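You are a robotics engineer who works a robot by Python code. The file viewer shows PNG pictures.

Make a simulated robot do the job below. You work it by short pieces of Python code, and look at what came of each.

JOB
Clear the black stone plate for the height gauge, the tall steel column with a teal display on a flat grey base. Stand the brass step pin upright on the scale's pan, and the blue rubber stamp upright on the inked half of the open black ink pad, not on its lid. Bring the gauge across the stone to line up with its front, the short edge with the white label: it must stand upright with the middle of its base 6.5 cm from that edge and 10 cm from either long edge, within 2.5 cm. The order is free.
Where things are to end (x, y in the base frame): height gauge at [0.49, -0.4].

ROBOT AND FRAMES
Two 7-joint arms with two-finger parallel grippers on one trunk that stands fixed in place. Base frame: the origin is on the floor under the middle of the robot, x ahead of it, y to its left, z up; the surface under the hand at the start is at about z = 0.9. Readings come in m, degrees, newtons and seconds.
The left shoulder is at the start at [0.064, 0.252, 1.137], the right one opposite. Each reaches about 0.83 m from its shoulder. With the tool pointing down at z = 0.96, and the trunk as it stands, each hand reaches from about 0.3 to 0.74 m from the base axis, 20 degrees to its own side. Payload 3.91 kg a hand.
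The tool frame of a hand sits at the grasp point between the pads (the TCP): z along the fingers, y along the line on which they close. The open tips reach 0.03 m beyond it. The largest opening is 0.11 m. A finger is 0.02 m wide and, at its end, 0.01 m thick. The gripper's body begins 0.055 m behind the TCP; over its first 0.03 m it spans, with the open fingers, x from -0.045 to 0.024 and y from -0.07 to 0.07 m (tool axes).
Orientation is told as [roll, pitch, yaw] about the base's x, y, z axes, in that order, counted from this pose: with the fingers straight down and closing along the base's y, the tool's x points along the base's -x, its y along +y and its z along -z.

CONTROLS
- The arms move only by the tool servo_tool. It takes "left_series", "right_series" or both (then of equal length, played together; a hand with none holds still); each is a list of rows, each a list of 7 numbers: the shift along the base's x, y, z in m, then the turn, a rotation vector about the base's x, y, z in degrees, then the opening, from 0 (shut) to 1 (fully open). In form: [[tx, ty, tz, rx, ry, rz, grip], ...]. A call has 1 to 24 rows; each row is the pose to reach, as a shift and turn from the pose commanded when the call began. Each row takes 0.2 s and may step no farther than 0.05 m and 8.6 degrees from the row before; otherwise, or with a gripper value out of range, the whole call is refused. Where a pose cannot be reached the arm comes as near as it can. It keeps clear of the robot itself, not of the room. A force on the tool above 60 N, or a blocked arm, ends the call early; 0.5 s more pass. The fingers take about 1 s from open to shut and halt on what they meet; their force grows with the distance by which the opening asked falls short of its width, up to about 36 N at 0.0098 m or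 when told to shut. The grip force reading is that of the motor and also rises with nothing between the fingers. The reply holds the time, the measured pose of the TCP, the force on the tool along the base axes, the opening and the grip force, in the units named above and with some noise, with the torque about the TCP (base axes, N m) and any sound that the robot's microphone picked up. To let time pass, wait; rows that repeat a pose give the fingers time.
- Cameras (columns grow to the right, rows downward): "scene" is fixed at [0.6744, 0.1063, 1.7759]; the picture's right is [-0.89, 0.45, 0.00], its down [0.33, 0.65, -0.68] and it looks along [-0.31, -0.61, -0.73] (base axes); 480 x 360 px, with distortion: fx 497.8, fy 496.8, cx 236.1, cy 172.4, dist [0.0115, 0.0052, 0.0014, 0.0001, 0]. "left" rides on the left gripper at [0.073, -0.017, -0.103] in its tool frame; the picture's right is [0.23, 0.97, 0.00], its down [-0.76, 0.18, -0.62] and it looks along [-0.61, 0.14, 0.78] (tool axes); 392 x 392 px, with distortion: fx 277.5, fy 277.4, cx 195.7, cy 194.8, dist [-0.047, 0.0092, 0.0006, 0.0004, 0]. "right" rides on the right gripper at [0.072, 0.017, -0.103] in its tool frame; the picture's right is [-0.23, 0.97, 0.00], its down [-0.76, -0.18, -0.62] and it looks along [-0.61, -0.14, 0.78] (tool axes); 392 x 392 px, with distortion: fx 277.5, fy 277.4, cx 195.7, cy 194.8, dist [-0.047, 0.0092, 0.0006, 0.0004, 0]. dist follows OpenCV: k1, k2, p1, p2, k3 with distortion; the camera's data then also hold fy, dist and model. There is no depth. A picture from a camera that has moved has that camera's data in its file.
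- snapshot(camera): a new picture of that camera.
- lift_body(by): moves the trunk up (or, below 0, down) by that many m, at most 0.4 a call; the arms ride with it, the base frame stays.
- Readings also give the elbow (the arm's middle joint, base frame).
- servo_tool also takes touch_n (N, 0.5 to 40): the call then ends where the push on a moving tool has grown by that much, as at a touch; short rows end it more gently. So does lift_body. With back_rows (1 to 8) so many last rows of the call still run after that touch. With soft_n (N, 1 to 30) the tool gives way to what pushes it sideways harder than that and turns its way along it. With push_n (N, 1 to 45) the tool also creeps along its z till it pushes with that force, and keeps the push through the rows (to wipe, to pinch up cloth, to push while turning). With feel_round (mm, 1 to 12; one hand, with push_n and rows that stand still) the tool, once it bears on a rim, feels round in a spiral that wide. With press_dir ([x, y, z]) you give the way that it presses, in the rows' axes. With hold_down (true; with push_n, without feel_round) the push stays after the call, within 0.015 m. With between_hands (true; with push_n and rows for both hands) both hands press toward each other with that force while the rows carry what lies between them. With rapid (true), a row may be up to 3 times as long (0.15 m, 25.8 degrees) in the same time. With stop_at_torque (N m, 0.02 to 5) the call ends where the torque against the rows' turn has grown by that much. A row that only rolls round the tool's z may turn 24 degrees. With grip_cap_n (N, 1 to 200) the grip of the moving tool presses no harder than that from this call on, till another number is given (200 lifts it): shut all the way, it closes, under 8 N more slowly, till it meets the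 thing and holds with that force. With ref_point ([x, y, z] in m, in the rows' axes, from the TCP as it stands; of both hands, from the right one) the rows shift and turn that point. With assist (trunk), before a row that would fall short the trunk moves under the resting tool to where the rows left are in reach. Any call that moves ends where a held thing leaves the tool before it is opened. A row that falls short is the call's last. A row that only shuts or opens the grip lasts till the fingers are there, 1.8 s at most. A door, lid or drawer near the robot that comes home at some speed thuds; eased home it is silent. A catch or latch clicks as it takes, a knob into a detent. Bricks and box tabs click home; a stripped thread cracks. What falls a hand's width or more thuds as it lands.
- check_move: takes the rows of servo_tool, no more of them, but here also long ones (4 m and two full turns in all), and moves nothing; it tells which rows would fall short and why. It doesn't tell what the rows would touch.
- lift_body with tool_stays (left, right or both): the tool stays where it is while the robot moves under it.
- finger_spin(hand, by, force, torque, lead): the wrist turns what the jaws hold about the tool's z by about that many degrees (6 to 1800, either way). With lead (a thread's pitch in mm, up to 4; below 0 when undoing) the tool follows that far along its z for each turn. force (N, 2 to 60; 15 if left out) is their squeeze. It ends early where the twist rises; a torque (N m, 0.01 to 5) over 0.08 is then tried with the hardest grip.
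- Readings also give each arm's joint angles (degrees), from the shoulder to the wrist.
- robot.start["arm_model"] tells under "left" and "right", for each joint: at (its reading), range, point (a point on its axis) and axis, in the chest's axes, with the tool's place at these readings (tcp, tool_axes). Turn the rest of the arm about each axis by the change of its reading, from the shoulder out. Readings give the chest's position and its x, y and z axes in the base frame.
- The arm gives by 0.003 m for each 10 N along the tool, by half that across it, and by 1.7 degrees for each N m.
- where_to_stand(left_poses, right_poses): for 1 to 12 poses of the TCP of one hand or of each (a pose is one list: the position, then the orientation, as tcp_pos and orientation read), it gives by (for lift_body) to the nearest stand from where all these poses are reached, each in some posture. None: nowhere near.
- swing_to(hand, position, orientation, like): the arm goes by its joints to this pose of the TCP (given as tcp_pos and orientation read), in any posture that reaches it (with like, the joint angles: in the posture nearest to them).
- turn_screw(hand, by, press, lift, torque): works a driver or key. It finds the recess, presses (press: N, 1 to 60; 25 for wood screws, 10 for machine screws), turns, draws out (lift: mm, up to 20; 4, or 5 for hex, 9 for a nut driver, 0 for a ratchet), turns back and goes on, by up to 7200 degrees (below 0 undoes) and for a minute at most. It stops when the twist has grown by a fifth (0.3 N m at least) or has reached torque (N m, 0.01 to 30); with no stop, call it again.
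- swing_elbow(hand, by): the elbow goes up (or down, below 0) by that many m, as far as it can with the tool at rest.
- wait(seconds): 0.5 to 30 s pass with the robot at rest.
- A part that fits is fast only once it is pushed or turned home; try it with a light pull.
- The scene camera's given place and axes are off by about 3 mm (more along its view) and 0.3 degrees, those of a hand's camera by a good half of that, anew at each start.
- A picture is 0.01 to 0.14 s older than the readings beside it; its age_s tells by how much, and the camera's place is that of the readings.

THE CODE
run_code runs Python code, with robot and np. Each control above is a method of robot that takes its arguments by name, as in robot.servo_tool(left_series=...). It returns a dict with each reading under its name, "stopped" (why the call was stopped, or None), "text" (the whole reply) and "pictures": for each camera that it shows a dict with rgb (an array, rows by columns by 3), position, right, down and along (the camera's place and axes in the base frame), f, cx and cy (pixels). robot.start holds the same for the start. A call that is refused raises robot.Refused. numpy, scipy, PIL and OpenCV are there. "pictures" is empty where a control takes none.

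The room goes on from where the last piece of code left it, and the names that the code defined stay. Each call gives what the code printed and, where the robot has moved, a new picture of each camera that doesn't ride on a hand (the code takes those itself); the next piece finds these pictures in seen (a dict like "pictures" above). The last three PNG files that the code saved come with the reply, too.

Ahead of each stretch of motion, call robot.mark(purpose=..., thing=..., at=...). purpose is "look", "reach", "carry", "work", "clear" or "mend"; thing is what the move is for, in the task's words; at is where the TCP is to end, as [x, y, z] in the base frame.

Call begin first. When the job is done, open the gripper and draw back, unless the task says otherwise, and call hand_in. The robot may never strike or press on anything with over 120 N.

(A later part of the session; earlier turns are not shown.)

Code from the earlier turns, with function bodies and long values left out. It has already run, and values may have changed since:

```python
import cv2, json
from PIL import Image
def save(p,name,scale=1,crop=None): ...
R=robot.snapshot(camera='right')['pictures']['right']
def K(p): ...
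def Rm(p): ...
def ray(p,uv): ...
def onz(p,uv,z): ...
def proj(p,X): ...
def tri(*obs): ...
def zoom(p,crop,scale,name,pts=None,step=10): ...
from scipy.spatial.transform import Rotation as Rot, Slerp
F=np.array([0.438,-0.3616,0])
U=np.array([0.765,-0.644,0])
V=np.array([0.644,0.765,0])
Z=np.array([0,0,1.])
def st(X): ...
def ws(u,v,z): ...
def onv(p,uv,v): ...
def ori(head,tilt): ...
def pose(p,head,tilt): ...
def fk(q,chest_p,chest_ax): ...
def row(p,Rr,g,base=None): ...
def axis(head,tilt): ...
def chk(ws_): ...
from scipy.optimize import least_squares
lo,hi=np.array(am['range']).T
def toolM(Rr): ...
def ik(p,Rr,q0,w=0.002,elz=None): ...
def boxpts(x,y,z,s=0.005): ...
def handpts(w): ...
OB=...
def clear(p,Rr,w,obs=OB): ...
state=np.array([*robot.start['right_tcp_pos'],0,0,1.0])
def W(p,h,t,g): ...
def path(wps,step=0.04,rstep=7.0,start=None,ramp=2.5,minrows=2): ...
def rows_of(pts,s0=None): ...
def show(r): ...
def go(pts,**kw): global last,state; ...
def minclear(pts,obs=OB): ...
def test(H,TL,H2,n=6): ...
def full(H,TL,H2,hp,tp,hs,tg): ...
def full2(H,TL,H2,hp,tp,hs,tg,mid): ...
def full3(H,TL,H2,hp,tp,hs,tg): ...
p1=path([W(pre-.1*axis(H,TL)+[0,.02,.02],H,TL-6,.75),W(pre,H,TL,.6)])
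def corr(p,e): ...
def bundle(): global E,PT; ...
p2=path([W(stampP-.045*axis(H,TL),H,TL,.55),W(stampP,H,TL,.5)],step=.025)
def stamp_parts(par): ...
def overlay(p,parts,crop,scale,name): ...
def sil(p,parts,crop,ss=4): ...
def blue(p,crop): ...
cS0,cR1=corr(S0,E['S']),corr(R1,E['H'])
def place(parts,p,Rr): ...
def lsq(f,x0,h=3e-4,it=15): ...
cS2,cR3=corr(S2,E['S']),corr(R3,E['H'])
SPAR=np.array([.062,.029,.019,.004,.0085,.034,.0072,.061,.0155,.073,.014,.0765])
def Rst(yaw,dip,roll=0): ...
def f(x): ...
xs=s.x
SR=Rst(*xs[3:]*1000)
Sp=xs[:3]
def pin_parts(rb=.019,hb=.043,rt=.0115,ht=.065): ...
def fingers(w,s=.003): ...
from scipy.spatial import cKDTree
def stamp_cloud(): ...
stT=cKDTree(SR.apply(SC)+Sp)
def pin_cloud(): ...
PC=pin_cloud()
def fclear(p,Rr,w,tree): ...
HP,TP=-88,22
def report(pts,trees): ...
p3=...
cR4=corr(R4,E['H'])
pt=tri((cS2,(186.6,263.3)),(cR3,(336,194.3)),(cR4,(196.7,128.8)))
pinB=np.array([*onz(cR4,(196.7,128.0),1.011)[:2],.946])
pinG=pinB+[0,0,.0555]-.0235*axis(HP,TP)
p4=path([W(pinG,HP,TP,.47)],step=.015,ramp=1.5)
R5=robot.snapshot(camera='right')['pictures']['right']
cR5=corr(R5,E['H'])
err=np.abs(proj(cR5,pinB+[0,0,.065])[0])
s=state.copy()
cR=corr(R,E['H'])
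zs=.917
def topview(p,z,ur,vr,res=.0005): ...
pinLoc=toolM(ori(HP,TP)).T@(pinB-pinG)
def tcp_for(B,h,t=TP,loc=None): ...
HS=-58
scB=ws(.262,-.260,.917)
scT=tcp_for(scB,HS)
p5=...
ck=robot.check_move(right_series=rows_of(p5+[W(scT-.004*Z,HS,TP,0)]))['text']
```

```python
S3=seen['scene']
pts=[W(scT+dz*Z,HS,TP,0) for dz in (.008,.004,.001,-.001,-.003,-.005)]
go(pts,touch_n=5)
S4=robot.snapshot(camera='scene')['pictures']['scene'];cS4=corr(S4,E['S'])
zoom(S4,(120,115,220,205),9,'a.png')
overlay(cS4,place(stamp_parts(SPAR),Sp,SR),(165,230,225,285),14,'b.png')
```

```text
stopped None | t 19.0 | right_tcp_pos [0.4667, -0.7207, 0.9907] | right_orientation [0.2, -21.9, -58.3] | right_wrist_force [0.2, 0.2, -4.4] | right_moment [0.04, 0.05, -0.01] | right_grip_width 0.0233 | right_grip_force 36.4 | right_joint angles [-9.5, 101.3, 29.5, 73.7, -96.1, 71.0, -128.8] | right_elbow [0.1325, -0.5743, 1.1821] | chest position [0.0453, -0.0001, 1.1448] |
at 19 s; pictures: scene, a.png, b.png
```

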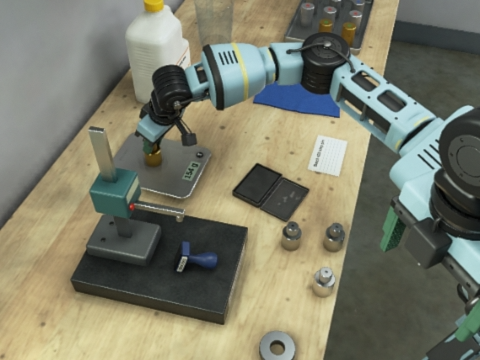

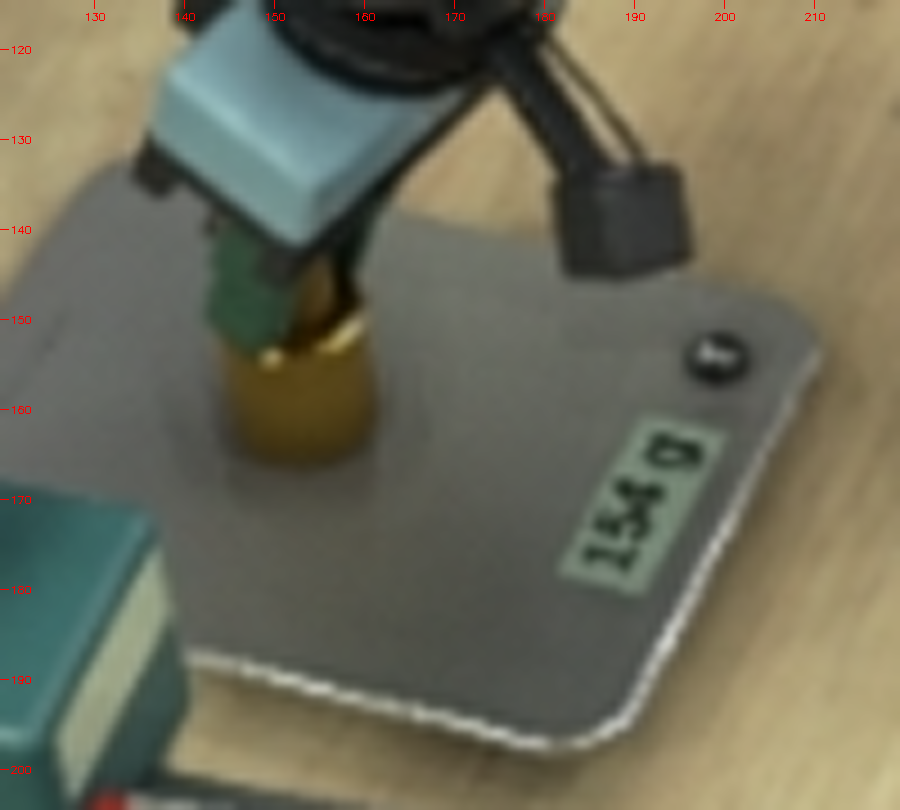

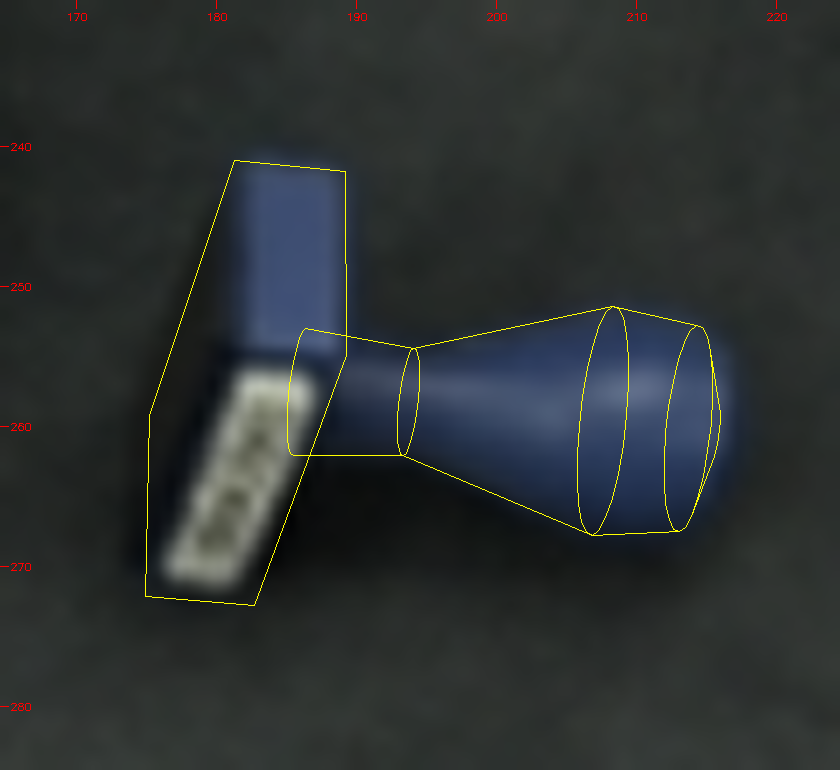

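```python
SPAR=np.array([.061,.029,.019,.004,.0085,.034,.0072,.062,.0158,.075,.014,.079]);SC=stamp_cloud()
def f(x):
    Rr=Rst(*x[3:]*1000);P=lambda *a:Rr.apply(a)+x[:3];r=[]
    for loc,uv in [((.0305,-.0145,.004),(182,241)),((.0305,-.0145,.019),(189.2,241.4)),((.0305,.0145,.019),(189,254.8)),((.0305,.0145,.004),(181.3,254.5)),((0,0,.079),(217,259.3)),((-.0305,.0145,.004),(174.7,271.5))]:
        r+=list((proj(cS4,P(*loc))[0]-uv)*1.5)
    r+=list((proj(cR3,P(0,0,.0765))[0]-(334,68))/1.5)
    for loc,uv in [((.0305,-.0145,.004),(195,171.5)),((.0305,-.0145,.019),(178,167.5)),((.0305,.0145,.019),(186,144)),((.0305,.0145,.004),(203,148)),((0,0,.079),(114,108))]:
        r+=list((proj(cR4,P(*loc))[0]-uv)/1.5)
    r.append((P(0,0,.062)[2]-.0153-.947)*500);r.append((P(-.0305,0,.019)[2]-.947)*500)
    return np.array(r)
s=least_squares(f,xs,x_scale=.001);xs=s.x;print(xs,s.fun.round(1))
SR=Rst(*xs[3:]*1000);Sp=xs[:3];knob=SR.apply([0,0,.064])+Sp;print('knob',knob,st(knob));stT=cKDTree(SR.apply(SC)+Sp)
HK=xs[3]*1000;DIP=xs[4]*1000
padC=np.mean([PT[k] for k in('padA','padB','padC','padD')],0);d=PT['padB']+PT['padD']-PT['padA']-PT['padC'];print(padC,np.degrees(np.arctan2(d[1],d[0])))
def kgrasp(t): return knob-toolM(ori(HK,t))@np.array([.002,0,.0195])
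for TK in (45,50,55):
  kG=kgrasp(TK);TF=TK-90-DIP
  loc=toolM(ori(HK,TK)).T@(Sp-kG)
  print(TK,kG,(fingers(.03)@toolM(ori(HK,TK)).T+kG)[:,2].min(),clear(kG,ori(HK,TK),.06),fclear(kG,ori(HK,TK),.06,stT))
  for HF in (-150,-135):
    pT=tcp_for([padC[0],padC[1],.912],HF,TF,loc)
    a=[W(state[:3]-.04*axis(HS,TP),HS,TP,.5),W([.40,-.55,1.08],-42,35,.55),W([.385,-.41,1.065],-28,TK-4,.6),W(kG-.06*axis(HK,TK),HK,TK,.6),W(kG,HK,TK,.6),W(kG+[-.01,0,.03],HK,TK,.6)]
    e=W(pT+.03*Z,HF,TF,.6);b=[a[-1]+(e-a[-1])*k/7+np.r_[0,0,.05*np.sin(np.pi*k/7),0,0,0] for k in range(1,8)]+[W(pT,HF,TF,.6),W(pT-.05*axis(HF,TF),HF,TF,.6)]
    print('  ',HF,pT,robot.check_move(right_series=rows_of(a+b))['text'][:220])
```

```text
[ 0.5365 -0.4126  0.9818 -0.0231  0.0146  0.0017] [-1.6 -0.1 -0.5  0.4 -0.3  0.3 -1.  -0.3 -0.5  0.6  0.5 -0.3  0.5 -0.9 -0.5  0.1 -0.9 -0.5 -1.8 -0.6 -0.1  0.4  1.6  0.7  2.   0.3]
knob [ 0.4795 -0.3883  0.9657] [0.049  0.0063 0.9657]
[ 0.2793 -0.5598  0.9137] 29.556722349690233
45 [ 0.4682 -0.3835  0.9809] 0.9526517736699566 {'scriber': 0.056, 'head': 0.134, 'col': 0.132, 'base': 0.087, 'stone': 0.008} 0.0143
   -150 [ 0.2639 -0.5687  0.9842] right hand would fall short: row 3, 4 (row 3: joint 4 at its end (1 is at the shoulder); short by 0.017 m and 2.0 degrees; another posture of the arm reaches the last pose; with assist the robot looks for a place from wh
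   -135 [ 0.2667 -0.5724  0.9842] right hand would fall short: row 3, 4 (row 3: joint 4 at its end (1 is at the shoulder); short by 0.017 m and 2.0 degrees; another posture of the arm reaches the last pose; with assist the robot looks for a place from wh
50 [ 0.467  -0.383   0.9798] 0.9528556236752472 {'scriber': 0.063, 'head': 0.142, 'col': 0.132, 'base': 0.087, 'stone': 0.008} 0.0143
   -150 [ 0.2646 -0.5683  0.9857] right hand would fall short: row 3, 4, 5 (row 3: joint 4 at its end (1 is at the shoulder); short by 0.034 m and 4.0 degrees; another posture of the arm reaches the last pose; with assist the robot looks for a place from
   -135 [ 0.2673 -0.5718  0.9857] right hand would fall short: row 3, 4, 5 (row 3: joint 4 at its end (1 is at the shoulder); short by 0.034 m and 4.0 degrees; another posture of the arm reaches the last pose; with assist the robot looks for a place from
55 [ 0.4659 -0.3825  0.9786] 0.9531574801859097 {'scriber': 0.071, 'head': 0.148, 'col': 0.133, 'base': 0.087, 'stone': 0.008} 0.0143
   -150 [ 0.2654 -0.5678  0.9871] right hand would fall short: row 3, 4, 5, 6 (row 3: joint 4 at its end (1 is at the shoulder); short by 0.046 m and 7.0 degrees; another posture of the arm reaches the last pose; with assist the robot looks for a place f
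   -135 [ 0.2679 -0.5712  0.9871] right hand would fall short: row 3, 4, 5, 6 (row 3: joint 4 at its end (1 is at the shoulder); short by 0.046 m and 7.0 degrees; another posture of the arm reaches the last pose; with assist the robot looks for a place f
at 19 s; pictures: scene
```

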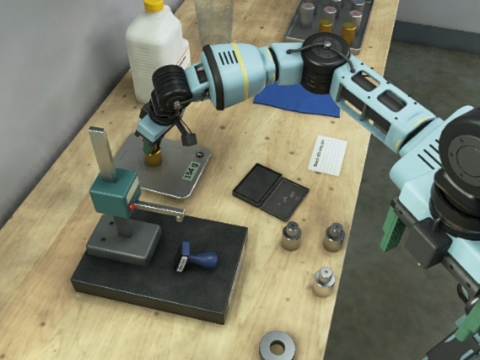

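```python
TK=44;kG=kgrasp(TK);TF=TK-90-DIP
kLoc=toolM(ori(HK,TK)).T@(Sp-kG)
kpre=kG+ws(-.012,-.004,.05)-F
rel=state.copy();rel[2]-=.001;rel[5]=.42
a=path([W(state[:3]-.04*axis(HS,TP),HS,TP,.5),W([.425,-.56,1.075],-42,30,.55),W([.435,-.43,1.065],-28,TK-4,.62),W(kpre,HK,TK,.62)],start=rel,step=.035)
report(a,{'stamp':stT,'pin':cKDTree(PC+scB)})
print(robot.check_move(right_series=rows_of(a+[W(kG,HK,TK,.6)]))['text'])
for HF in (-150,-140):
    pT=tcp_for([padC[0],padC[1],.912],HF,TF,kLoc)
    a2=a[1::2]+[a[-1],W(kG,HK,TK,.6),W(kG+[-.005,0,.03],HK,TK,.6)]
    e=W(pT+.03*Z,HF,TF,.6);b=[a2[-1]+(e-a2[-1])*k/8+np.r_[0,0,.05*np.sin(np.pi*k/8),0,0,0] for k in range(1,9)]+[W(pT,HF,TF,.6),W(pT-.05*axis(HF,TF),HF,TF,.6)]
    print('  ',HF,pT,len(a2),robot.check_move(right_series=rows_of(a2+b))['text'][:220])
```

```text
14 {'scriber': 0.027, 'head': 0.075, 'col': 0.113, 'base': 0.097, 'stone': 0.058} {'stamp': 0.0355, 'pin': 0.0058}
every row is in reach
   -150 [ 0.2638 -0.5687  0.9838] 10 every row is in reach
   -140 [ 0.2656 -0.5713  0.9838] 10 every row is in reach
at 19 s; pictures: scene
```

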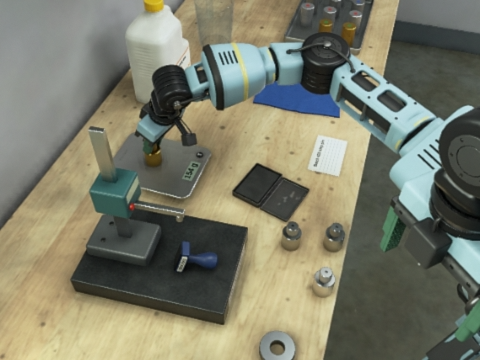

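```python
rel=state.copy();rel[5]=.45
a=path([W(state[:3]-.045*axis(HS,TP),HS,TP,.52),W([.415,-.56,1.07],-42,30,.56),W([.425,-.44,1.055],-28,TK-5,.62),W(kpre,HK,TK,.64)],start=rel,step=.033)
report(a,{'stamp':stT,'pin':cKDTree(PC+scB)})
ck=robot.check_move(right_series=rows_of([rel]+a+[W(kG,HK,TK,.6)]))['text'];print(ck)
if 'every row' in ck:
    robot.mark(purpose='clear',thing='brass step pin',at=[float(x) for x in state[:3]-.045*axis(HS,TP)])
    go([rel])
    robot.mark(purpose='mend',thing='blue rubber stamp',at=[float(x) for x in kG])
    go(a)
    R7=robot.snapshot(camera='right')['pictures']['right'];cR7=corr(R7,E['H'])
    overlay(cR7,place(stamp_parts(SPAR),Sp,SR),(0,0,392,280),3,'a.png')
```

```text
15 {'scriber': 0.039, 'head': 0.085, 'col': 0.124, 'base': 0.098, 'stone': 0.058} {'stamp': 0.0344, 'pin': 0.0074}
every row is in reach
stopped None | t 20.2 | right_tcp_pos [0.4666, -0.7197, 0.9889] | right_orientation [0.2, -22.0, -58.0] | right_wrist_force [-0.4, 0.0, -0.2] | right_moment [0.03, -0.03, -0.01] | right_grip_width 0.0497 | right_grip_force 0.1 | right_joint angles [-9.8, 101.3, 29.4, 73.7, -95.9, 70.5, -129.1] | right_elbow [0.1325, -0.5743, 1.1821] | chest position [0.0452, 0.0002, 1.1448] | 
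stopped None | t 23.7 | right_tcp_pos [0.4555, -0.3782, 1.0314] | right_orientation [0.3, -43.9, -23.2] | right_wrist_force [0.0, 0.5, -0.6] | right_moment [-0.02, -0.01, -0.03] | right_grip_width 0.0698 | right_grip_force 0.0 | right_joint angles [-3.3, 108.0, 31.3, 138.9, -125.0, 74.6, -88.6] | right_elbow [0.1454, -0.5645, 1.226] | chest position [0.0452, 0.0001, 1.1444] |
at 24 s; pictures: scene, a.png
```

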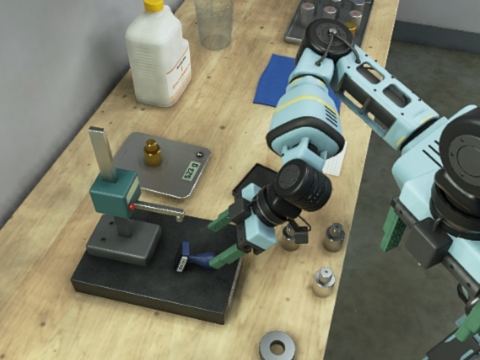

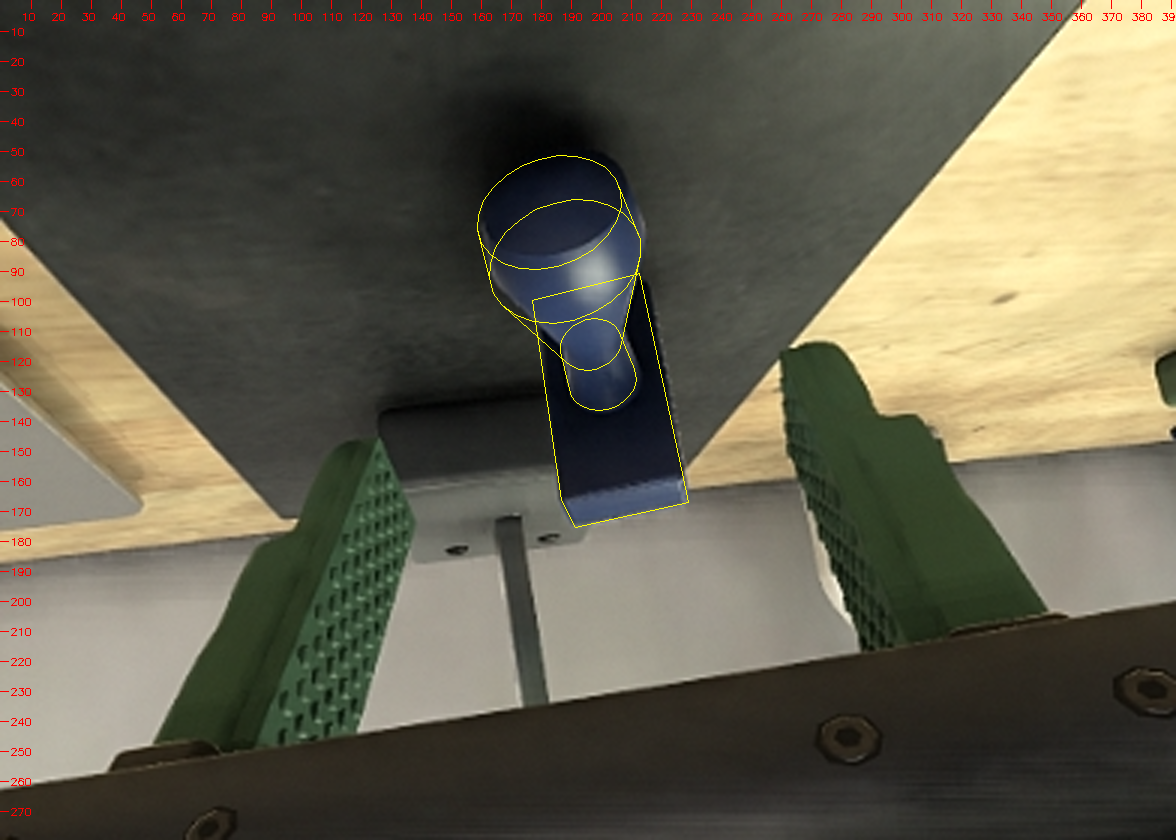

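```python
Sp=Sp+[0,0,-.0008];kG2=kG+[.0005,.0003,-.0015]
p=path([W(kG2,HK,TK,.5)],step=.015,ramp=1.5)
go(p,touch_n=5)
R8=robot.snapshot(camera='right')['pictures']['right'];cR8=corr(R8,E['H'])
overlay(cR8,place(stamp_parts(SPAR),Sp,SR),(0,0,392,280),3,'a.png')
```

```text
stopped None | t 26.6 | right_tcp_pos [0.4677, -0.3819, 0.9791] | right_orientation [0.0, -44.0, -23.0] | right_wrist_force [-0.2, -0.1, 0.1] | right_moment [-0.02, 0.0, -0.03] | right_grip_width 0.0552 | right_grip_force 0.0 | right_joint angles [-13.4, 109.8, 29.6, 136.4, -135.2, 69.8, -82.8] | right_elbow [0.1689, -0.5605, 1.2168] | chest position [0.0452, 0.0002, 1.1443] |
at 27 s; pictures: scene, a.png
```

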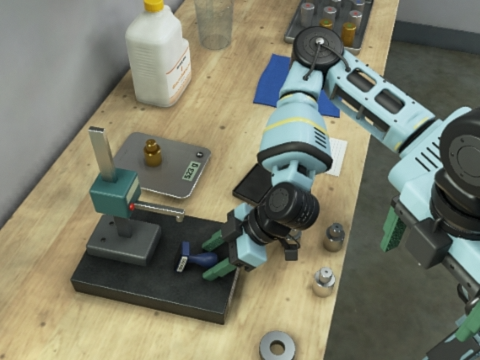

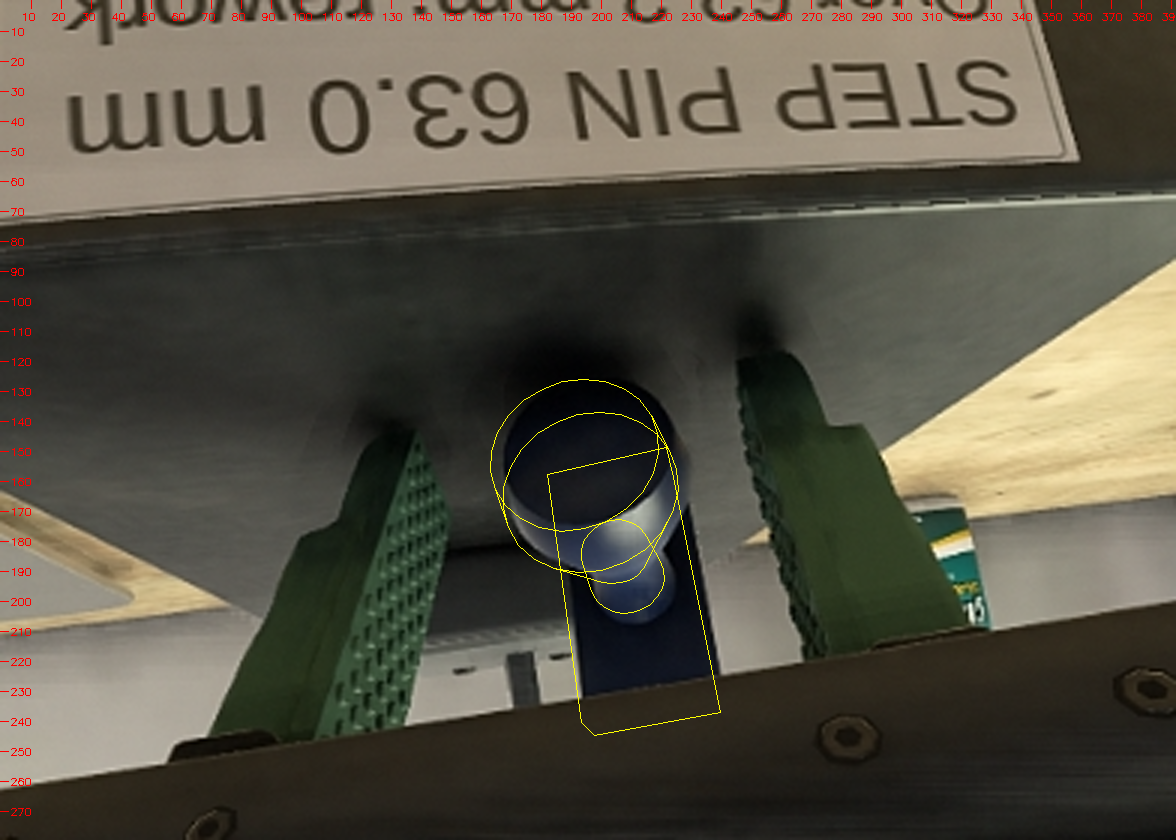

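```python
kLoc=toolM(ori(HK,TK)).T@(Sp-kG2);kRot=toolM(ori(HK,TK)).T@SR.as_matrix()
s=state.copy();s[5]=0
go([s])
R9=robot.snapshot(camera='right')['pictures']['right']
def held(r):
    M=toolM(Rot.from_euler('xyz',r['right_orientation'],degrees=True));p=np.array(r['right_tcp_pos'])
    return p+M@kLoc,Rot.from_matrix(M@kRot)
if last['right_grip_width']>.024:
    go(path([W(kG2+ws(-.008,-.012,.035)-F,HK-3,TK-4,0)],step=.02,ramp=1.5))
    R10=robot.snapshot(camera='right')['pictures']['right'];cR10=corr(R10,E['H'])
    overlay(cR10,place(stamp_parts(SPAR),*held(last)),(100,80,300,260),5,'a.png')
    S5=robot.snapshot(camera='scene')['pictures']['scene']
    overlay(corr(S5,E['S']),place(stamp_parts(SPAR),*held(last)),(160,200,260,290),9,'b.png')
zoom(R9,(100,80,300,260),5,'c.png')
```

```text
stopped None | t 27.1 | right_tcp_pos [0.4677, -0.3819, 0.9792] | right_orientation [0.0, -44.0, -23.0] | right_wrist_force [-0.3, 0.3, -0.8] | right_moment [0.02, 0.0, -0.02] | right_grip_width 0.03 | right_grip_force 36.4 | right_joint angles [-13.4, 109.8, 29.6, 136.4, -135.2, 69.8, -82.8] | right_elbow [0.1689, -0.5605, 1.2168] | chest position [0.0453, 0.0002, 1.1443] | 
stopped None | t 28.4 | right_tcp_pos [0.4549, -0.3867, 1.0144] | right_orientation [-0.3, -39.9, -25.7] | right_wrist_force [0.5, -0.7, -0.4] | right_moment [-0.03, 0.04, 0.0] | right_grip_width 0.03 | right_grip_force 36.1 | right_joint angles [-5.2, 108.4, 31.0, 136.5, -122.1, 74.6, -88.6] | right_elbow [0.1484, -0.5638, 1.2236] | chest position [0.0453, 0.0001, 1.1443] |
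at 28 s; pictures: scene, a.png, b.png, c.png
```

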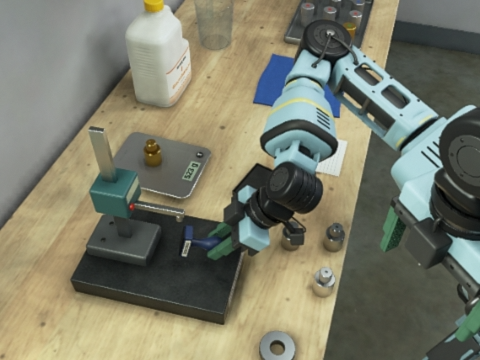

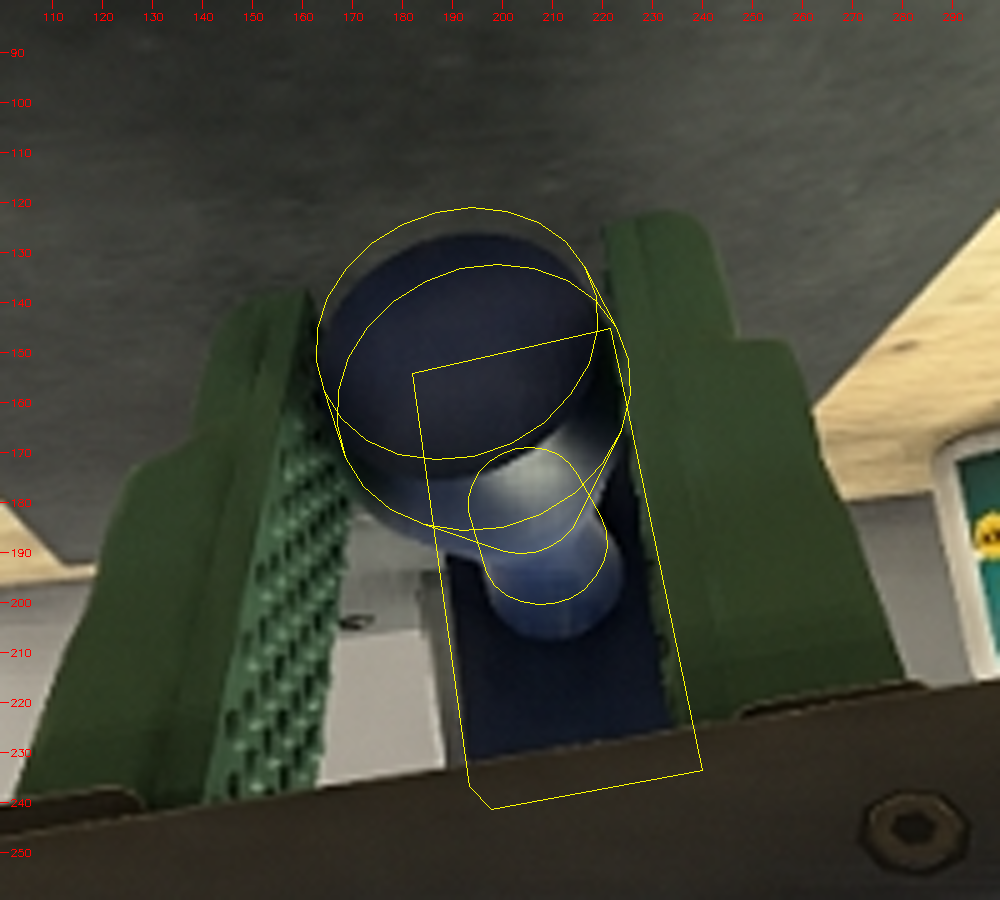

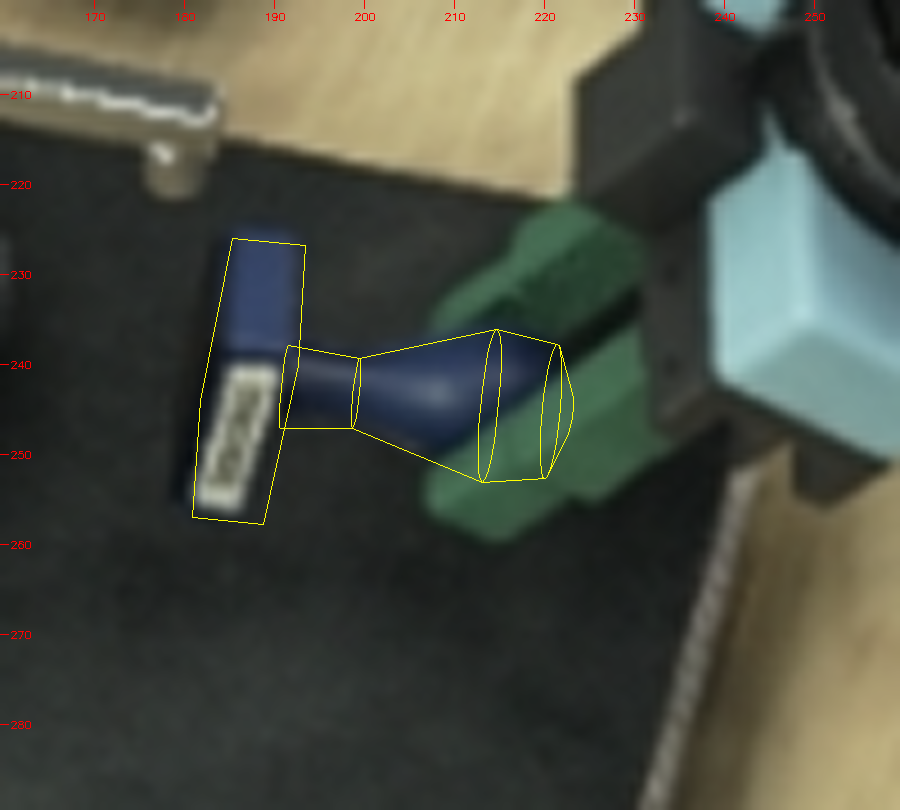

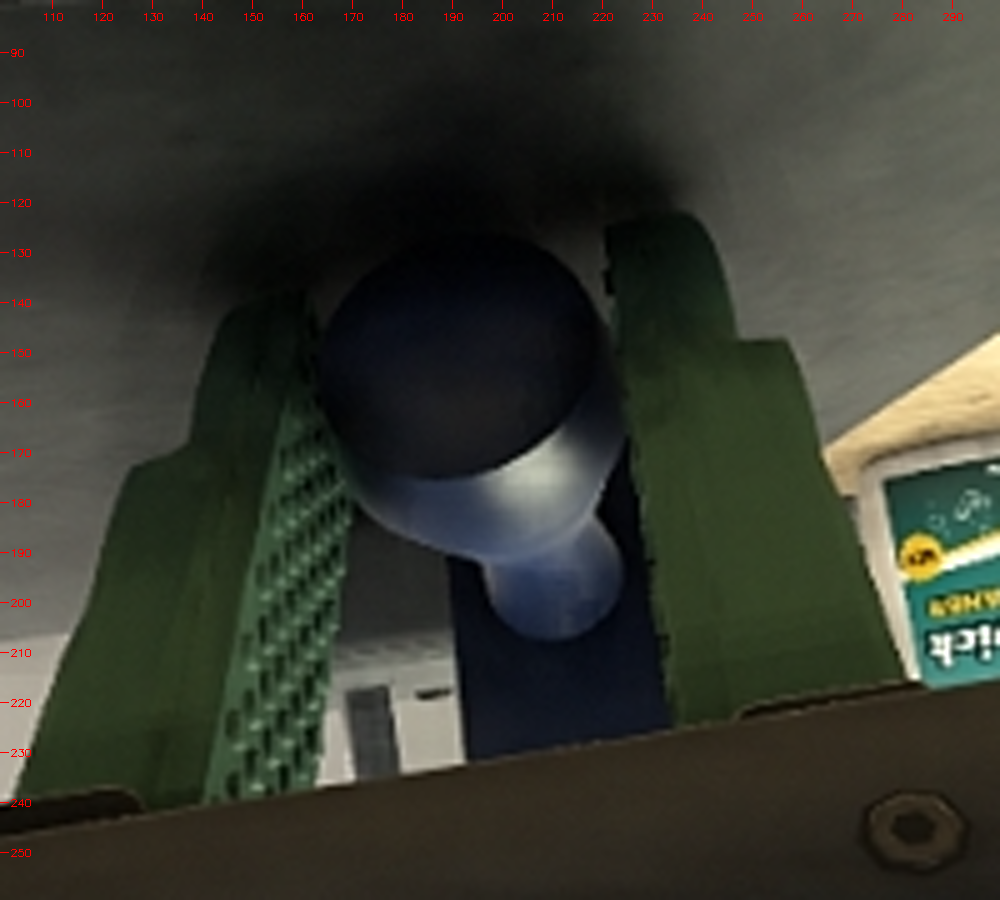

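```python
# small in-hand correction seen in the pictures
TF=TK-90-16;HF=-150
kRot=toolM(ori(HK,TK)).T@Rst(HK,16,0).as_matrix()
kn_loc=toolM(ori(HK,TK)).T@(knob+[0.001,0,.0015]-kG2)
kLoc=kn_loc-kRot@np.array([0,0,.064]);print(kn_loc,kLoc)
overlay(cR10,place(stamp_parts(SPAR),*held(last)),(100,80,300,260),4,'a.png')
padB=np.array([padC[0],padC[1],.913]);pT=tcp_for(padB,HF,TF,kLoc);print(pT,toolM(ori(HF,TF))@kRot)
OB2=dict(OB);OB2['table']=((-.22,.6),(-1,.5),(.8,.9))
for k in('sp1','sp2','sp3'):
    c=st(PT[k]);OB2[k]=((c[0]-.02,c[0]+.02),(c[1]-.02,c[1]+.02),(.9,.963))
def cclear(P,obs):
    Q=np.c_[(P-F)@U,(P-F)@V,P[:,2]];out={}
    for k,b in obs.items():
        b=np.array(b);d=np.maximum(np.maximum(b[:,0]-Q,Q-b[:,1]),0);out[k]=round(float(np.linalg.norm(d,axis=1).min()),3)
    return out
e=W(pT+.015*Z,HF,TF,0);s0=state.copy()
def mid(f,p): 
    w=s0+(e-s0)*f;w[:3]=p;return w
p6=path([mid(.25,[.405,-.42,1.045]),mid(.55,[.335,-.49,1.06]),mid(.85,[.28,-.552,1.03]),e],step=.03,rstep=7.9)
print(len(p6),minclear(p6,OB2))
cs=[cclear((SC@kRot.T+kLoc)@toolM(ori(w[3],w[4])).T+w[:3],OB2) for w in p6];print({k:min(c[k] for c in cs) for k in cs[0]})
print(robot.check_move(right_series=rows_of(p6))['text'])
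q=np.array(last['right_joint angles'])
for w in p6[2::3]+[p6[-1]]:
    q,e1,e2,el=ik(w[:3],ori(w[3],w[4]),q);print(q.round(0),el,round(e1,4))
```

```text
[-0.0005 -0.0001  0.0177] [-0.057  -0.0001  0.0478]
[ 0.266  -0.5675  0.9858] [[-0.866  0.5    0.   ]
 [-0.5   -0.866  0.   ]
 [ 0.     0.     1.   ]]
23 {'scriber': 0.031, 'head': 0.104, 'col': 0.138, 'base': 0.107, 'stone': 0.041, 'table': 0.078, 'sp1': 0.072, 'sp2': 0.107, 'sp3': 0.073}
{'scriber': 0.014, 'head': 0.086, 'col': 0.096, 'base': 0.053, 'stone': 0.036, 'table': 0.028, 'sp1': 0.087, 'sp2': 0.155, 'sp3': 0.164}
every row is in reach
[  -3.  110.   33.  133. -108.   81.  -86.] [ 0.1496 -0.5584  1.2373] 0.0
[  1. 107.  35. 125. -89.  90. -81.] [ 0.1354 -0.5643  1.2299] 0.0
[  6.  96.  37. 118. -79. 101. -75.] [ 0.1048 -0.5804  1.1785] 0.0
[  8.  81.  46. 113. -74. 113. -65.] [ 0.0727 -0.5832  1.0991] 0.0
[  3.  67.  60. 109. -72. 115. -56.] [ 0.0344 -0.5687  1.0367] 0.0
[  2.  53.  70. 108. -73. 112. -50.] [ 0.0002 -0.5352  0.9727] 0.0
[  4.  38.  76. 111. -76. 103. -46.] [-0.0229 -0.4811  0.9106] 0.0
[  5.  34.  77. 112. -78. 101. -46.] [-0.0259 -0.4627  0.8945] 0.0
at 28 s; pictures: scene, a.png
```

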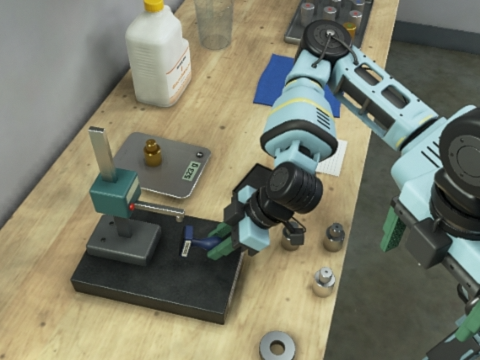

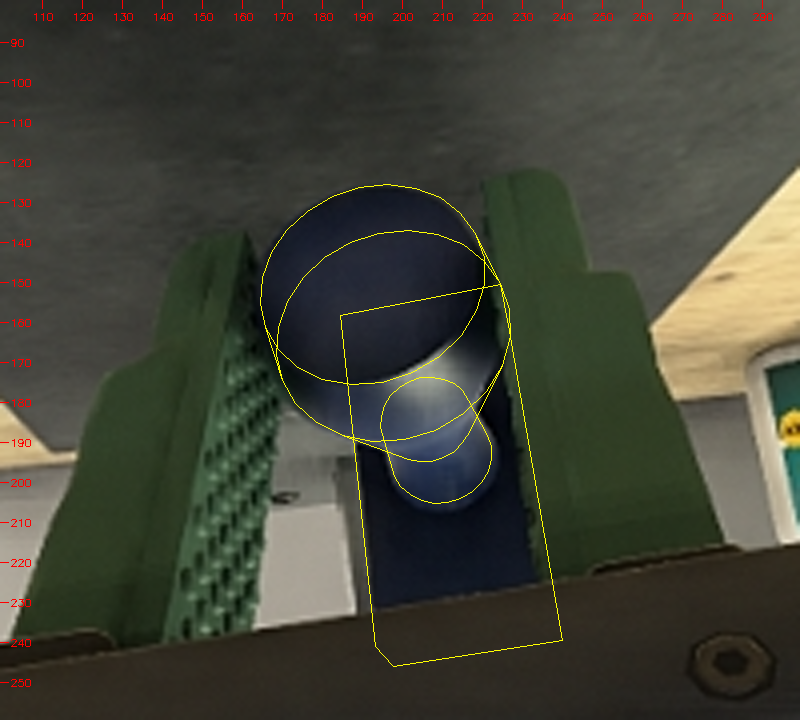

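```python
cp=np.array(last['chest position']);ca=last['chest axes']
def sim(q,poses,verbose=False):
    out=[]
    for p,Rr in poses:
        q,e1,e2,el=ik(p,Rr,np.array(q));out.append((q,el,e1))
    return out
PR=lambda pts:[(w[:3],ori(w[3],w[4])) for w in pts]
print('p3',sim([38.1,74.3,5.8,115.6,-104.8,81.3,-166.3],PR(p3))[-1],'real [-20.4,141.3,46.5,95.2,-75.8,89.8,-49.8]')
print('p5',sim([-24.8,138.5,45.1,96.9,-80.6,85.7,-48.8],PR(p5))[-1],'real [-8.2,101.6,30.3,73.3,-96.0,73.1,-129.5]')
print('a',sim([-9.8,101.3,29.4,73.7,-95.9,70.5,-129.1],PR(a))[-1],'real [-3.3,108.0,31.3,138.9,-125.0,74.6,-88.6]')
print('edge',[st(onz(cS0,uv,.9)) for uv in [(324,358),(349,231),(385,66)]])
for HFx in (-150,-135,-120):
  pTx=tcp_for(padB,HFx,TF,kLoc)
  sl=Slerp([0,1],Rot.concatenate([ori(s0[3],s0[4]),ori(HFx,TF)]))
  P=np.array(p6)[:,:3];fr=(np.array(p6)[:,3]-s0[3])/(HF-s0[3])
  o=sim(last['right_joint angles'],[(p,sl(min(1,f))) for p,f in zip(P,fr)])
  print(HFx)
  for q,el,e1 in o[2::4]+[o[-1]]: print('  ',q.round(0),el,round(e1,4))
```

```text
p3 (array([129.9374,  47.5512, -89.5452,  95.0836, -96.7298, 114.6235, -48.5212]), array([ 0.3034, -0.4772,  1.1913]), np.float64(5.901208946428652e-08)) real [-20.4,141.3,46.5,95.2,-75.8,89.8,-49.8]
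p5 (array([ -12.1641,  100.7832,   36.0902,   72.8397,  -97.629 ,   74.5685, -130.2544]), array([ 0.132 , -0.5755,  1.1818]), np.float64(5.049230775942589e-07)) real [-8.2,101.6,30.3,73.3,-96.0,73.1,-129.5]
a (array([  -6.6368,  106.6265,   35.35  ,  138.4347, -125.0223,   76.1384,  -90.1849]), array([ 0.1452, -0.5658,  1.215 ]), np.float64(3.1105890104563974e-07)) real [-3.3,108.0,31.3,138.9,-125.0,74.6,-88.6]
edge [array([-0.1915,  0.1182,  0.9   ]), array([-0.2135, -0.1736,  0.9   ]), array([-0.2709, -0.8168,  0.9   ])]
-150
   [  -0.  100.   33.  136. -114.   78.  -88.] [ 0.1203 -0.5762  1.1921] 0.0
   [   7.   80.   42.  134. -101.   90.  -84.] [ 0.0707 -0.5829  1.0904] 0.0
   [  9.  62.  57. 129. -91. 101. -77.] [ 0.0378 -0.5587  1.0052] 0.0
   [  9.  51.  68. 122. -83. 107. -67.] [ 0.0152 -0.5281  0.9534] 0.0
   [  8.  41.  76. 115. -80. 106. -54.] [-0.0044 -0.4924  0.9133] 0.0
   [  8.  34.  78. 112. -79. 103. -45.] [-0.0143 -0.4618  0.8871] 0.0
   [  8.  34.  78. 112. -79. 103. -45.] [-0.0143 -0.4618  0.8871] 0.0
-135
   [  -0.  101.   33.  136. -113.   78.  -89.] [ 0.1216 -0.5754  1.195 ] 0.0
   [  8.  82.  41. 132. -97.  90. -88.] [ 0.0755 -0.5842  1.1024] 0.0
   [  9.  66.  55. 125. -86. 103. -83.] [ 0.0454 -0.5658  1.0221] 0.0
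   [  9.  56.  65. 116. -78. 110. -73.] [ 0.0234 -0.5418  0.9739] 0.0
   [  7.  47.  72. 107. -73. 111. -63.] [ 0.002  -0.5137  0.9368] 0.0
   [  6.  40.  74. 103. -70. 109. -54.] [-0.0108 -0.4894  0.9122] 0.0
   [  6.  40.  74. 103. -70. 109. -54.] [-0.0108 -0.4894  0.9122] 0.0
-120
   [   0.  102.   33.  135. -112.   78.  -91.] [ 0.1231 -0.5746  1.1979] 0.0
   [  8.  84.  40. 130. -94.  91. -92.] [ 0.0804 -0.585   1.115 ] 0.0
   [ 10.  70.  52. 121. -82. 105. -88.] [ 0.053 -0.572  1.04 ] 0.0
   [  9.  60.  62. 111. -73. 114. -80.] [ 0.0325 -0.5538  0.9955] 0.0
   [  5.  53.  67. 100. -66. 115. -72.] [ 0.0067 -0.5346  0.9663] 0.0
   [  4.  48.  68.  95. -62. 113. -65.] [-0.0069 -0.517   0.9443] 0.0
   [  4.  48.  68.  95. -62. 113. -65.] [-0.0069 -0.517   0.9443] 0.0
at 28 s; pictures: none, as the robot has not moved
```

```python
q0=np.array(last['right_joint angles'])
pE=pT+.03*Z;RE=ori(HF,TF)
sols=[]
rng=np.random.default_rng(0)
for i in range(60):
    qs=q0+rng.normal(0,1,7)*[60,30,60,10,50,30,50]
    q,e1,e2,el=ik(pE,RE,np.clip(qs,lo+1,hi-1),w=.0003)
    if e1<1e-3 and e2<.3: sols.append((q,el))
sols.sort(key=lambda s:np.abs(s[0]-q0).max())
for q,el in sols[:30]: print(q.round(0),el,round(np.abs(q-q0).max()),round(np.linalg.norm(q-q0)))
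```

```text
[-33.  42.  80. 113. -56.  71. -56.] [-0.1313 -0.4964  1.0168] 66 117
[-31.  42.  80. 113. -58.  73. -55.] [-0.1273 -0.4952  1.0079] 67 116
[-30.  42.  80. 113. -58.  73. -55.] [-0.1268 -0.495   1.0069] 67 115
[-28.  41.  80. 113. -59.  75. -54.] [-0.1224 -0.4937  0.9983] 67 115
[-35.  42.  80. 113. -55.  70. -57.] [-0.1343 -0.4974  1.0239] 67 118
[-25.  41.  79. 113. -61.  77. -53.] [-0.1155 -0.4918  0.9864] 68 113
[-21.  40.  79. 113. -63.  79. -51.] [-0.108  -0.4899  0.9749] 68 113
[-21.  40.  79. 113. -63.  80. -51.] [-0.1071 -0.4897  0.9736] 68 113
[-18.  40.  79. 113. -65.  82. -50.] [-0.1006 -0.488   0.9647] 68 112
[-18.  40.  79. 113. -65.  82. -50.] [-0.1    -0.4879  0.9639] 69 112
[-18.  40.  79. 113. -65.  82. -50.] [-0.0995 -0.4878  0.9633] 69 112
[-17.  40.  79. 113. -65.  83. -50.] [-0.0969 -0.4872  0.9601] 69 112
[-15.  39.  79. 113. -67.  85. -49.] [-0.0909 -0.4857  0.9529] 69 112
[-12.  39.  79. 113. -68.  87. -48.] [-0.0825 -0.4838  0.9438] 69 111
[-10.  39.  79. 113. -69.  88. -47.] [-0.0784 -0.4829  0.9397] 70 111
[-10.  39.  79. 113. -69.  88. -47.] [-0.0784 -0.4829  0.9397] 70 111
[-39.  43.  81. 113. -52.  67. -59.] [-0.1402 -0.4995  1.0403] 70 120
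[ -6.  38.  78. 113. -71.  91. -46.] [-0.0656 -0.4802  0.928 ] 70 112
[ -1.  37.  78. 113. -74.  96. -45.] [-0.0477 -0.4766  0.9141] 71 112
[ 10.  35.  79. 113. -79. 105. -42.] [-0.0054 -0.4687  0.8904] 73 115
[ 10.  35.  79. 113. -79. 105. -42.] [-0.0039 -0.4684  0.8898] 73 115
[-44.  43.  82. 113. -49.  65. -62.] [-0.1448 -0.5014  1.0566] 73 122
[-45.  43.  82. 113. -48.  64. -62.] [-0.1457 -0.5018  1.0605] 74 123
[ 21.  34.  79. 113. -84. 115. -41.] [ 0.0412 -0.4609  0.8754] 75 120
[ 21.  34.  79. 113. -84. 115. -41.] [ 0.0428 -0.4606  0.8751] 75 120
[ 21.  34.  79. 113. -84. 115. -41.] [ 0.0428 -0.4606  0.8751] 75 120
[ 21.  34.  79. 113. -84. 115. -41.] [ 0.0428 -0.4606  0.8751] 75 120
[ 21.  34.  79. 113. -84. 115. -41.] [ 0.0428 -0.4606  0.8751] 75 120
[-46.  44.  82. 113. -47.  63. -63.] [-0.1472 -0.5025  1.0675] 75 124
[-60.  45.  84. 113. -36.  56. -73.] [-0.1519 -0.5072  1.1204] 86 136
at 28 s; pictures: none, as the robot has not moved
```

```python
def trace(qa,qb,n=16,hold=True):
    rows=[]
    for f in np.linspace(0,1,n+1):
        q=qa+(qb-qa)*f;t,ax,pts=fk(q,cp,ca)
        hc=cclear(handpts(.03)@ax.T+t,OB2);sc=cclear((SC@kRot.T+kLoc)@ax.T+t,OB2) if hold else hc
        seg=np.linspace(pts[3],pts[5],12);ac=cclear(seg,OB2)
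        print(round(f,2),t,'el',pts[3].round(3),'hand',min(hc.items(),key=lambda k:k[1]),'stamp',min(sc.items(),key=lambda k:k[1]),'arm',min(ac.items(),key=lambda k:k[1]))
pE=pT+.025*Z
qA,e1,e2,el=ik(pE,RE,np.array([-45,43,82,113,-48,64,-62.]),w=.0003);print(qA,el)
trace(q0,qA)
```

```text
[-44.5244  43.1947  80.8175 112.7154 -48.3326  63.5828 -63.0347] [-0.146  -0.5012  1.0597]
0.0 [ 0.4543 -0.3867  1.0141] el [ 0.148 -0.563  1.223] hand ('stone', 0.04) stamp ('scriber', 0.016) arm ('scriber', 0.194)
0.06 [ 0.4483 -0.3884  1.0015] el [ 0.139 -0.57   1.202] hand ('stone', 0.023) stamp ('stone', 0.016) arm ('scriber', 0.184)
0.12 [ 0.4418 -0.3906  0.9906] el [ 0.129 -0.576  1.182] hand ('stone', 0.009) stamp ('stone', 0.0) arm ('scriber', 0.175)
0.19 [ 0.4347 -0.3935  0.9813] el [ 0.116 -0.581  1.163] hand ('stone', 0.0) stamp ('stone', 0.0) arm ('scriber', 0.168)
0.25 [ 0.4271 -0.3972  0.9738] el [ 0.101 -0.584  1.145] hand ('stone', 0.0) stamp ('stone', 0.0) arm ('scriber', 0.163)
0.31 [ 0.4192 -0.4022  0.968 ] el [ 0.085 -0.585  1.128] hand ('stone', 0.0) stamp ('stone', 0.0) arm ('scriber', 0.163)
0.38 [ 0.4108 -0.4086  0.9639] el [ 0.067 -0.585  1.113] hand ('stone', 0.0) stamp ('stone', 0.0) arm ('scriber', 0.169)
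0.44 [ 0.402  -0.4166  0.9615] el [ 0.048 -0.584  1.099] hand ('stone', 0.0) stamp ('stone', 0.0) arm ('sp1', 0.176)
0.5 [ 0.3925 -0.4264  0.9607] el [ 0.028 -0.581  1.086] hand ('stone', 0.0) stamp ('stone', 0.0) arm ('sp1', 0.178)
0.56 [ 0.3823 -0.4382  0.9615] el [ 0.007 -0.576  1.076] hand ('stone', 0.0) stamp ('stone', 0.0) arm ('table', 0.176)
0.62 [ 0.371  -0.452   0.9637] el [-0.014 -0.57   1.067] hand ('stone', 0.0) stamp ('stone', 0.0) arm ('table', 0.167)
0.69 [ 0.3584 -0.4677  0.9674] el [-0.037 -0.562  1.061] hand ('stone', 0.009) stamp ('table', 0.0) arm ('table', 0.161)
0.75 [ 0.3442 -0.4853  0.9726] el [-0.059 -0.553  1.056] hand ('stone', 0.03) stamp ('table', 0.0) arm ('table', 0.161)
0.81 [ 0.3281 -0.5044  0.9794] el [-0.081 -0.542  1.054] hand ('table', 0.047) stamp ('table', 0.0) arm ('table', 0.162)
0.88 [ 0.3099 -0.5248  0.9879] el [-0.104 -0.53   1.054] hand ('table', 0.059) stamp ('table', 0.009) arm ('table', 0.165)
0.94 [ 0.2892 -0.546   0.9983] el [-0.125 -0.516  1.056] hand ('table', 0.072) stamp ('table', 0.022) arm ('table', 0.17)
1.0 [ 0.266  -0.5675  1.0108] el [-0.146 -0.501  1.06 ] hand ('table', 0.088) stamp ('table', 0.038) arm ('table', 0.176)
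at 28 s; pictures: none, as the robot has not moved
```

```python
print('p1',sim(robot.start['right_joint angles'],PR(p1))[-1],'real [34.6,76.1,26.2,118.6,-95.5,95.5,-166.2]')
print('p2',sim([34.6,76.1,26.2,118.6,-95.5,95.5,-166.2],PR(p2))[-1],'real [38.1,74.3,5.8,115.6,-104.8,81.3,-166.3]')
p6a=path([mid(.2,[.41,-.42,1.047]),mid(.5,[.345,-.485,1.075])],step=.03,rstep=7.5)
o=sim(q0,PR(p6a));qm=o[-1][0];print(len(p6a),o[-1])
cs=[cclear((SC@kRot.T+kLoc)@toolM(ori(w[3],w[4])).T+w[:3],OB2) for w in p6a];print([c['scriber'] for c in cs],minclear(p6a,OB2))
trace(qm,qA,10)
```

```text
p1 (array([  35.0642,   76.223 ,   25.9842,  118.5973,  -95.3034,   95.713 , -165.7997]), array([ 0.0993, -0.5782,  1.0732]), np.float64(1.1656540266013095e-07)) real [34.6,76.1,26.2,118.6,-95.5,95.5,-166.2]
p2 (array([  38.6179,   73.7988,    6.2894,  115.6211, -105.0593,   82.1611, -166.1514]), array([ 0.1106, -0.5724,  1.0534]), np.float64(2.829176063993463e-07)) real [38.1,74.3,5.8,115.6,-104.8,81.3,-166.3]
14 (array([ 13.4221,  84.0808,  41.1832, 111.443 , -73.6295, 113.9972, -67.0532]), array([ 0.0817, -0.585 ,  1.1157]), np.float64(1.1200857986418158e-07))
[0.015, 0.013, 0.011, 0.023, 0.04, 0.058, 0.076, 0.094, 0.11, 0.121, 0.133, 0.144, 0.151, 0.152] {'scriber': 0.037, 'head': 0.103, 'col': 0.139, 'base': 0.107, 'stone': 0.041, 'table': 0.086, 'sp1': 0.072, 'sp2': 0.107, 'sp3': 0.073}
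0.0 [ 0.345 -0.485  1.075] el [ 0.082 -0.585  1.116] hand ('sp1', 0.102) stamp ('stone', 0.081) arm ('table', 0.216)
0.1 [ 0.3478 -0.4747  1.0545] el [ 0.071 -0.583  1.093] hand ('sp1', 0.079) stamp ('stone', 0.052) arm ('table', 0.193)
0.2 [ 0.3481 -0.4676  1.0377] el [ 0.056 -0.58   1.073] hand ('sp1', 0.062) stamp ('stone', 0.031) arm ('table', 0.173)
0.3 [ 0.3461 -0.4646  1.0243] el [ 0.037 -0.576  1.056] hand ('sp1', 0.05) stamp ('stone', 0.018) arm ('table', 0.156)
0.4 [ 0.3421 -0.4661  1.014 ] el [ 0.015 -0.569  1.043] hand ('sp1', 0.042) stamp ('stone', 0.013) arm ('table', 0.143)
0.5 [ 0.336  -0.4726  1.0065] el [-0.01  -0.562  1.034] hand ('sp1', 0.039) stamp ('stone', 0.016) arm ('table', 0.134)
0.6 [ 0.3276 -0.4838  1.0016] el [-0.037 -0.553  1.029] hand ('sp1', 0.041) stamp ('table', 0.021) arm ('table', 0.131)
0.7 [ 0.3167 -0.4996  0.9992] el [-0.065 -0.542  1.029] hand ('sp1', 0.05) stamp ('table', 0.021) arm ('table', 0.138)
0.8 [ 0.3029 -0.5194  0.9996] el [-0.093 -0.53   1.034] hand ('sp1', 0.067) stamp ('table', 0.024) arm ('table', 0.148)
0.9 [ 0.286  -0.5424  1.0032] el [-0.12  -0.516  1.045] hand ('table', 0.08) stamp ('table', 0.029) arm ('table', 0.161)
1.0 [ 0.266  -0.5675  1.0108] el [-0.146 -0.501  1.06 ] hand ('table', 0.088) stamp ('table', 0.038) arm ('table', 0.176)
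at 28 s; pictures: none, as the robot has not moved
```

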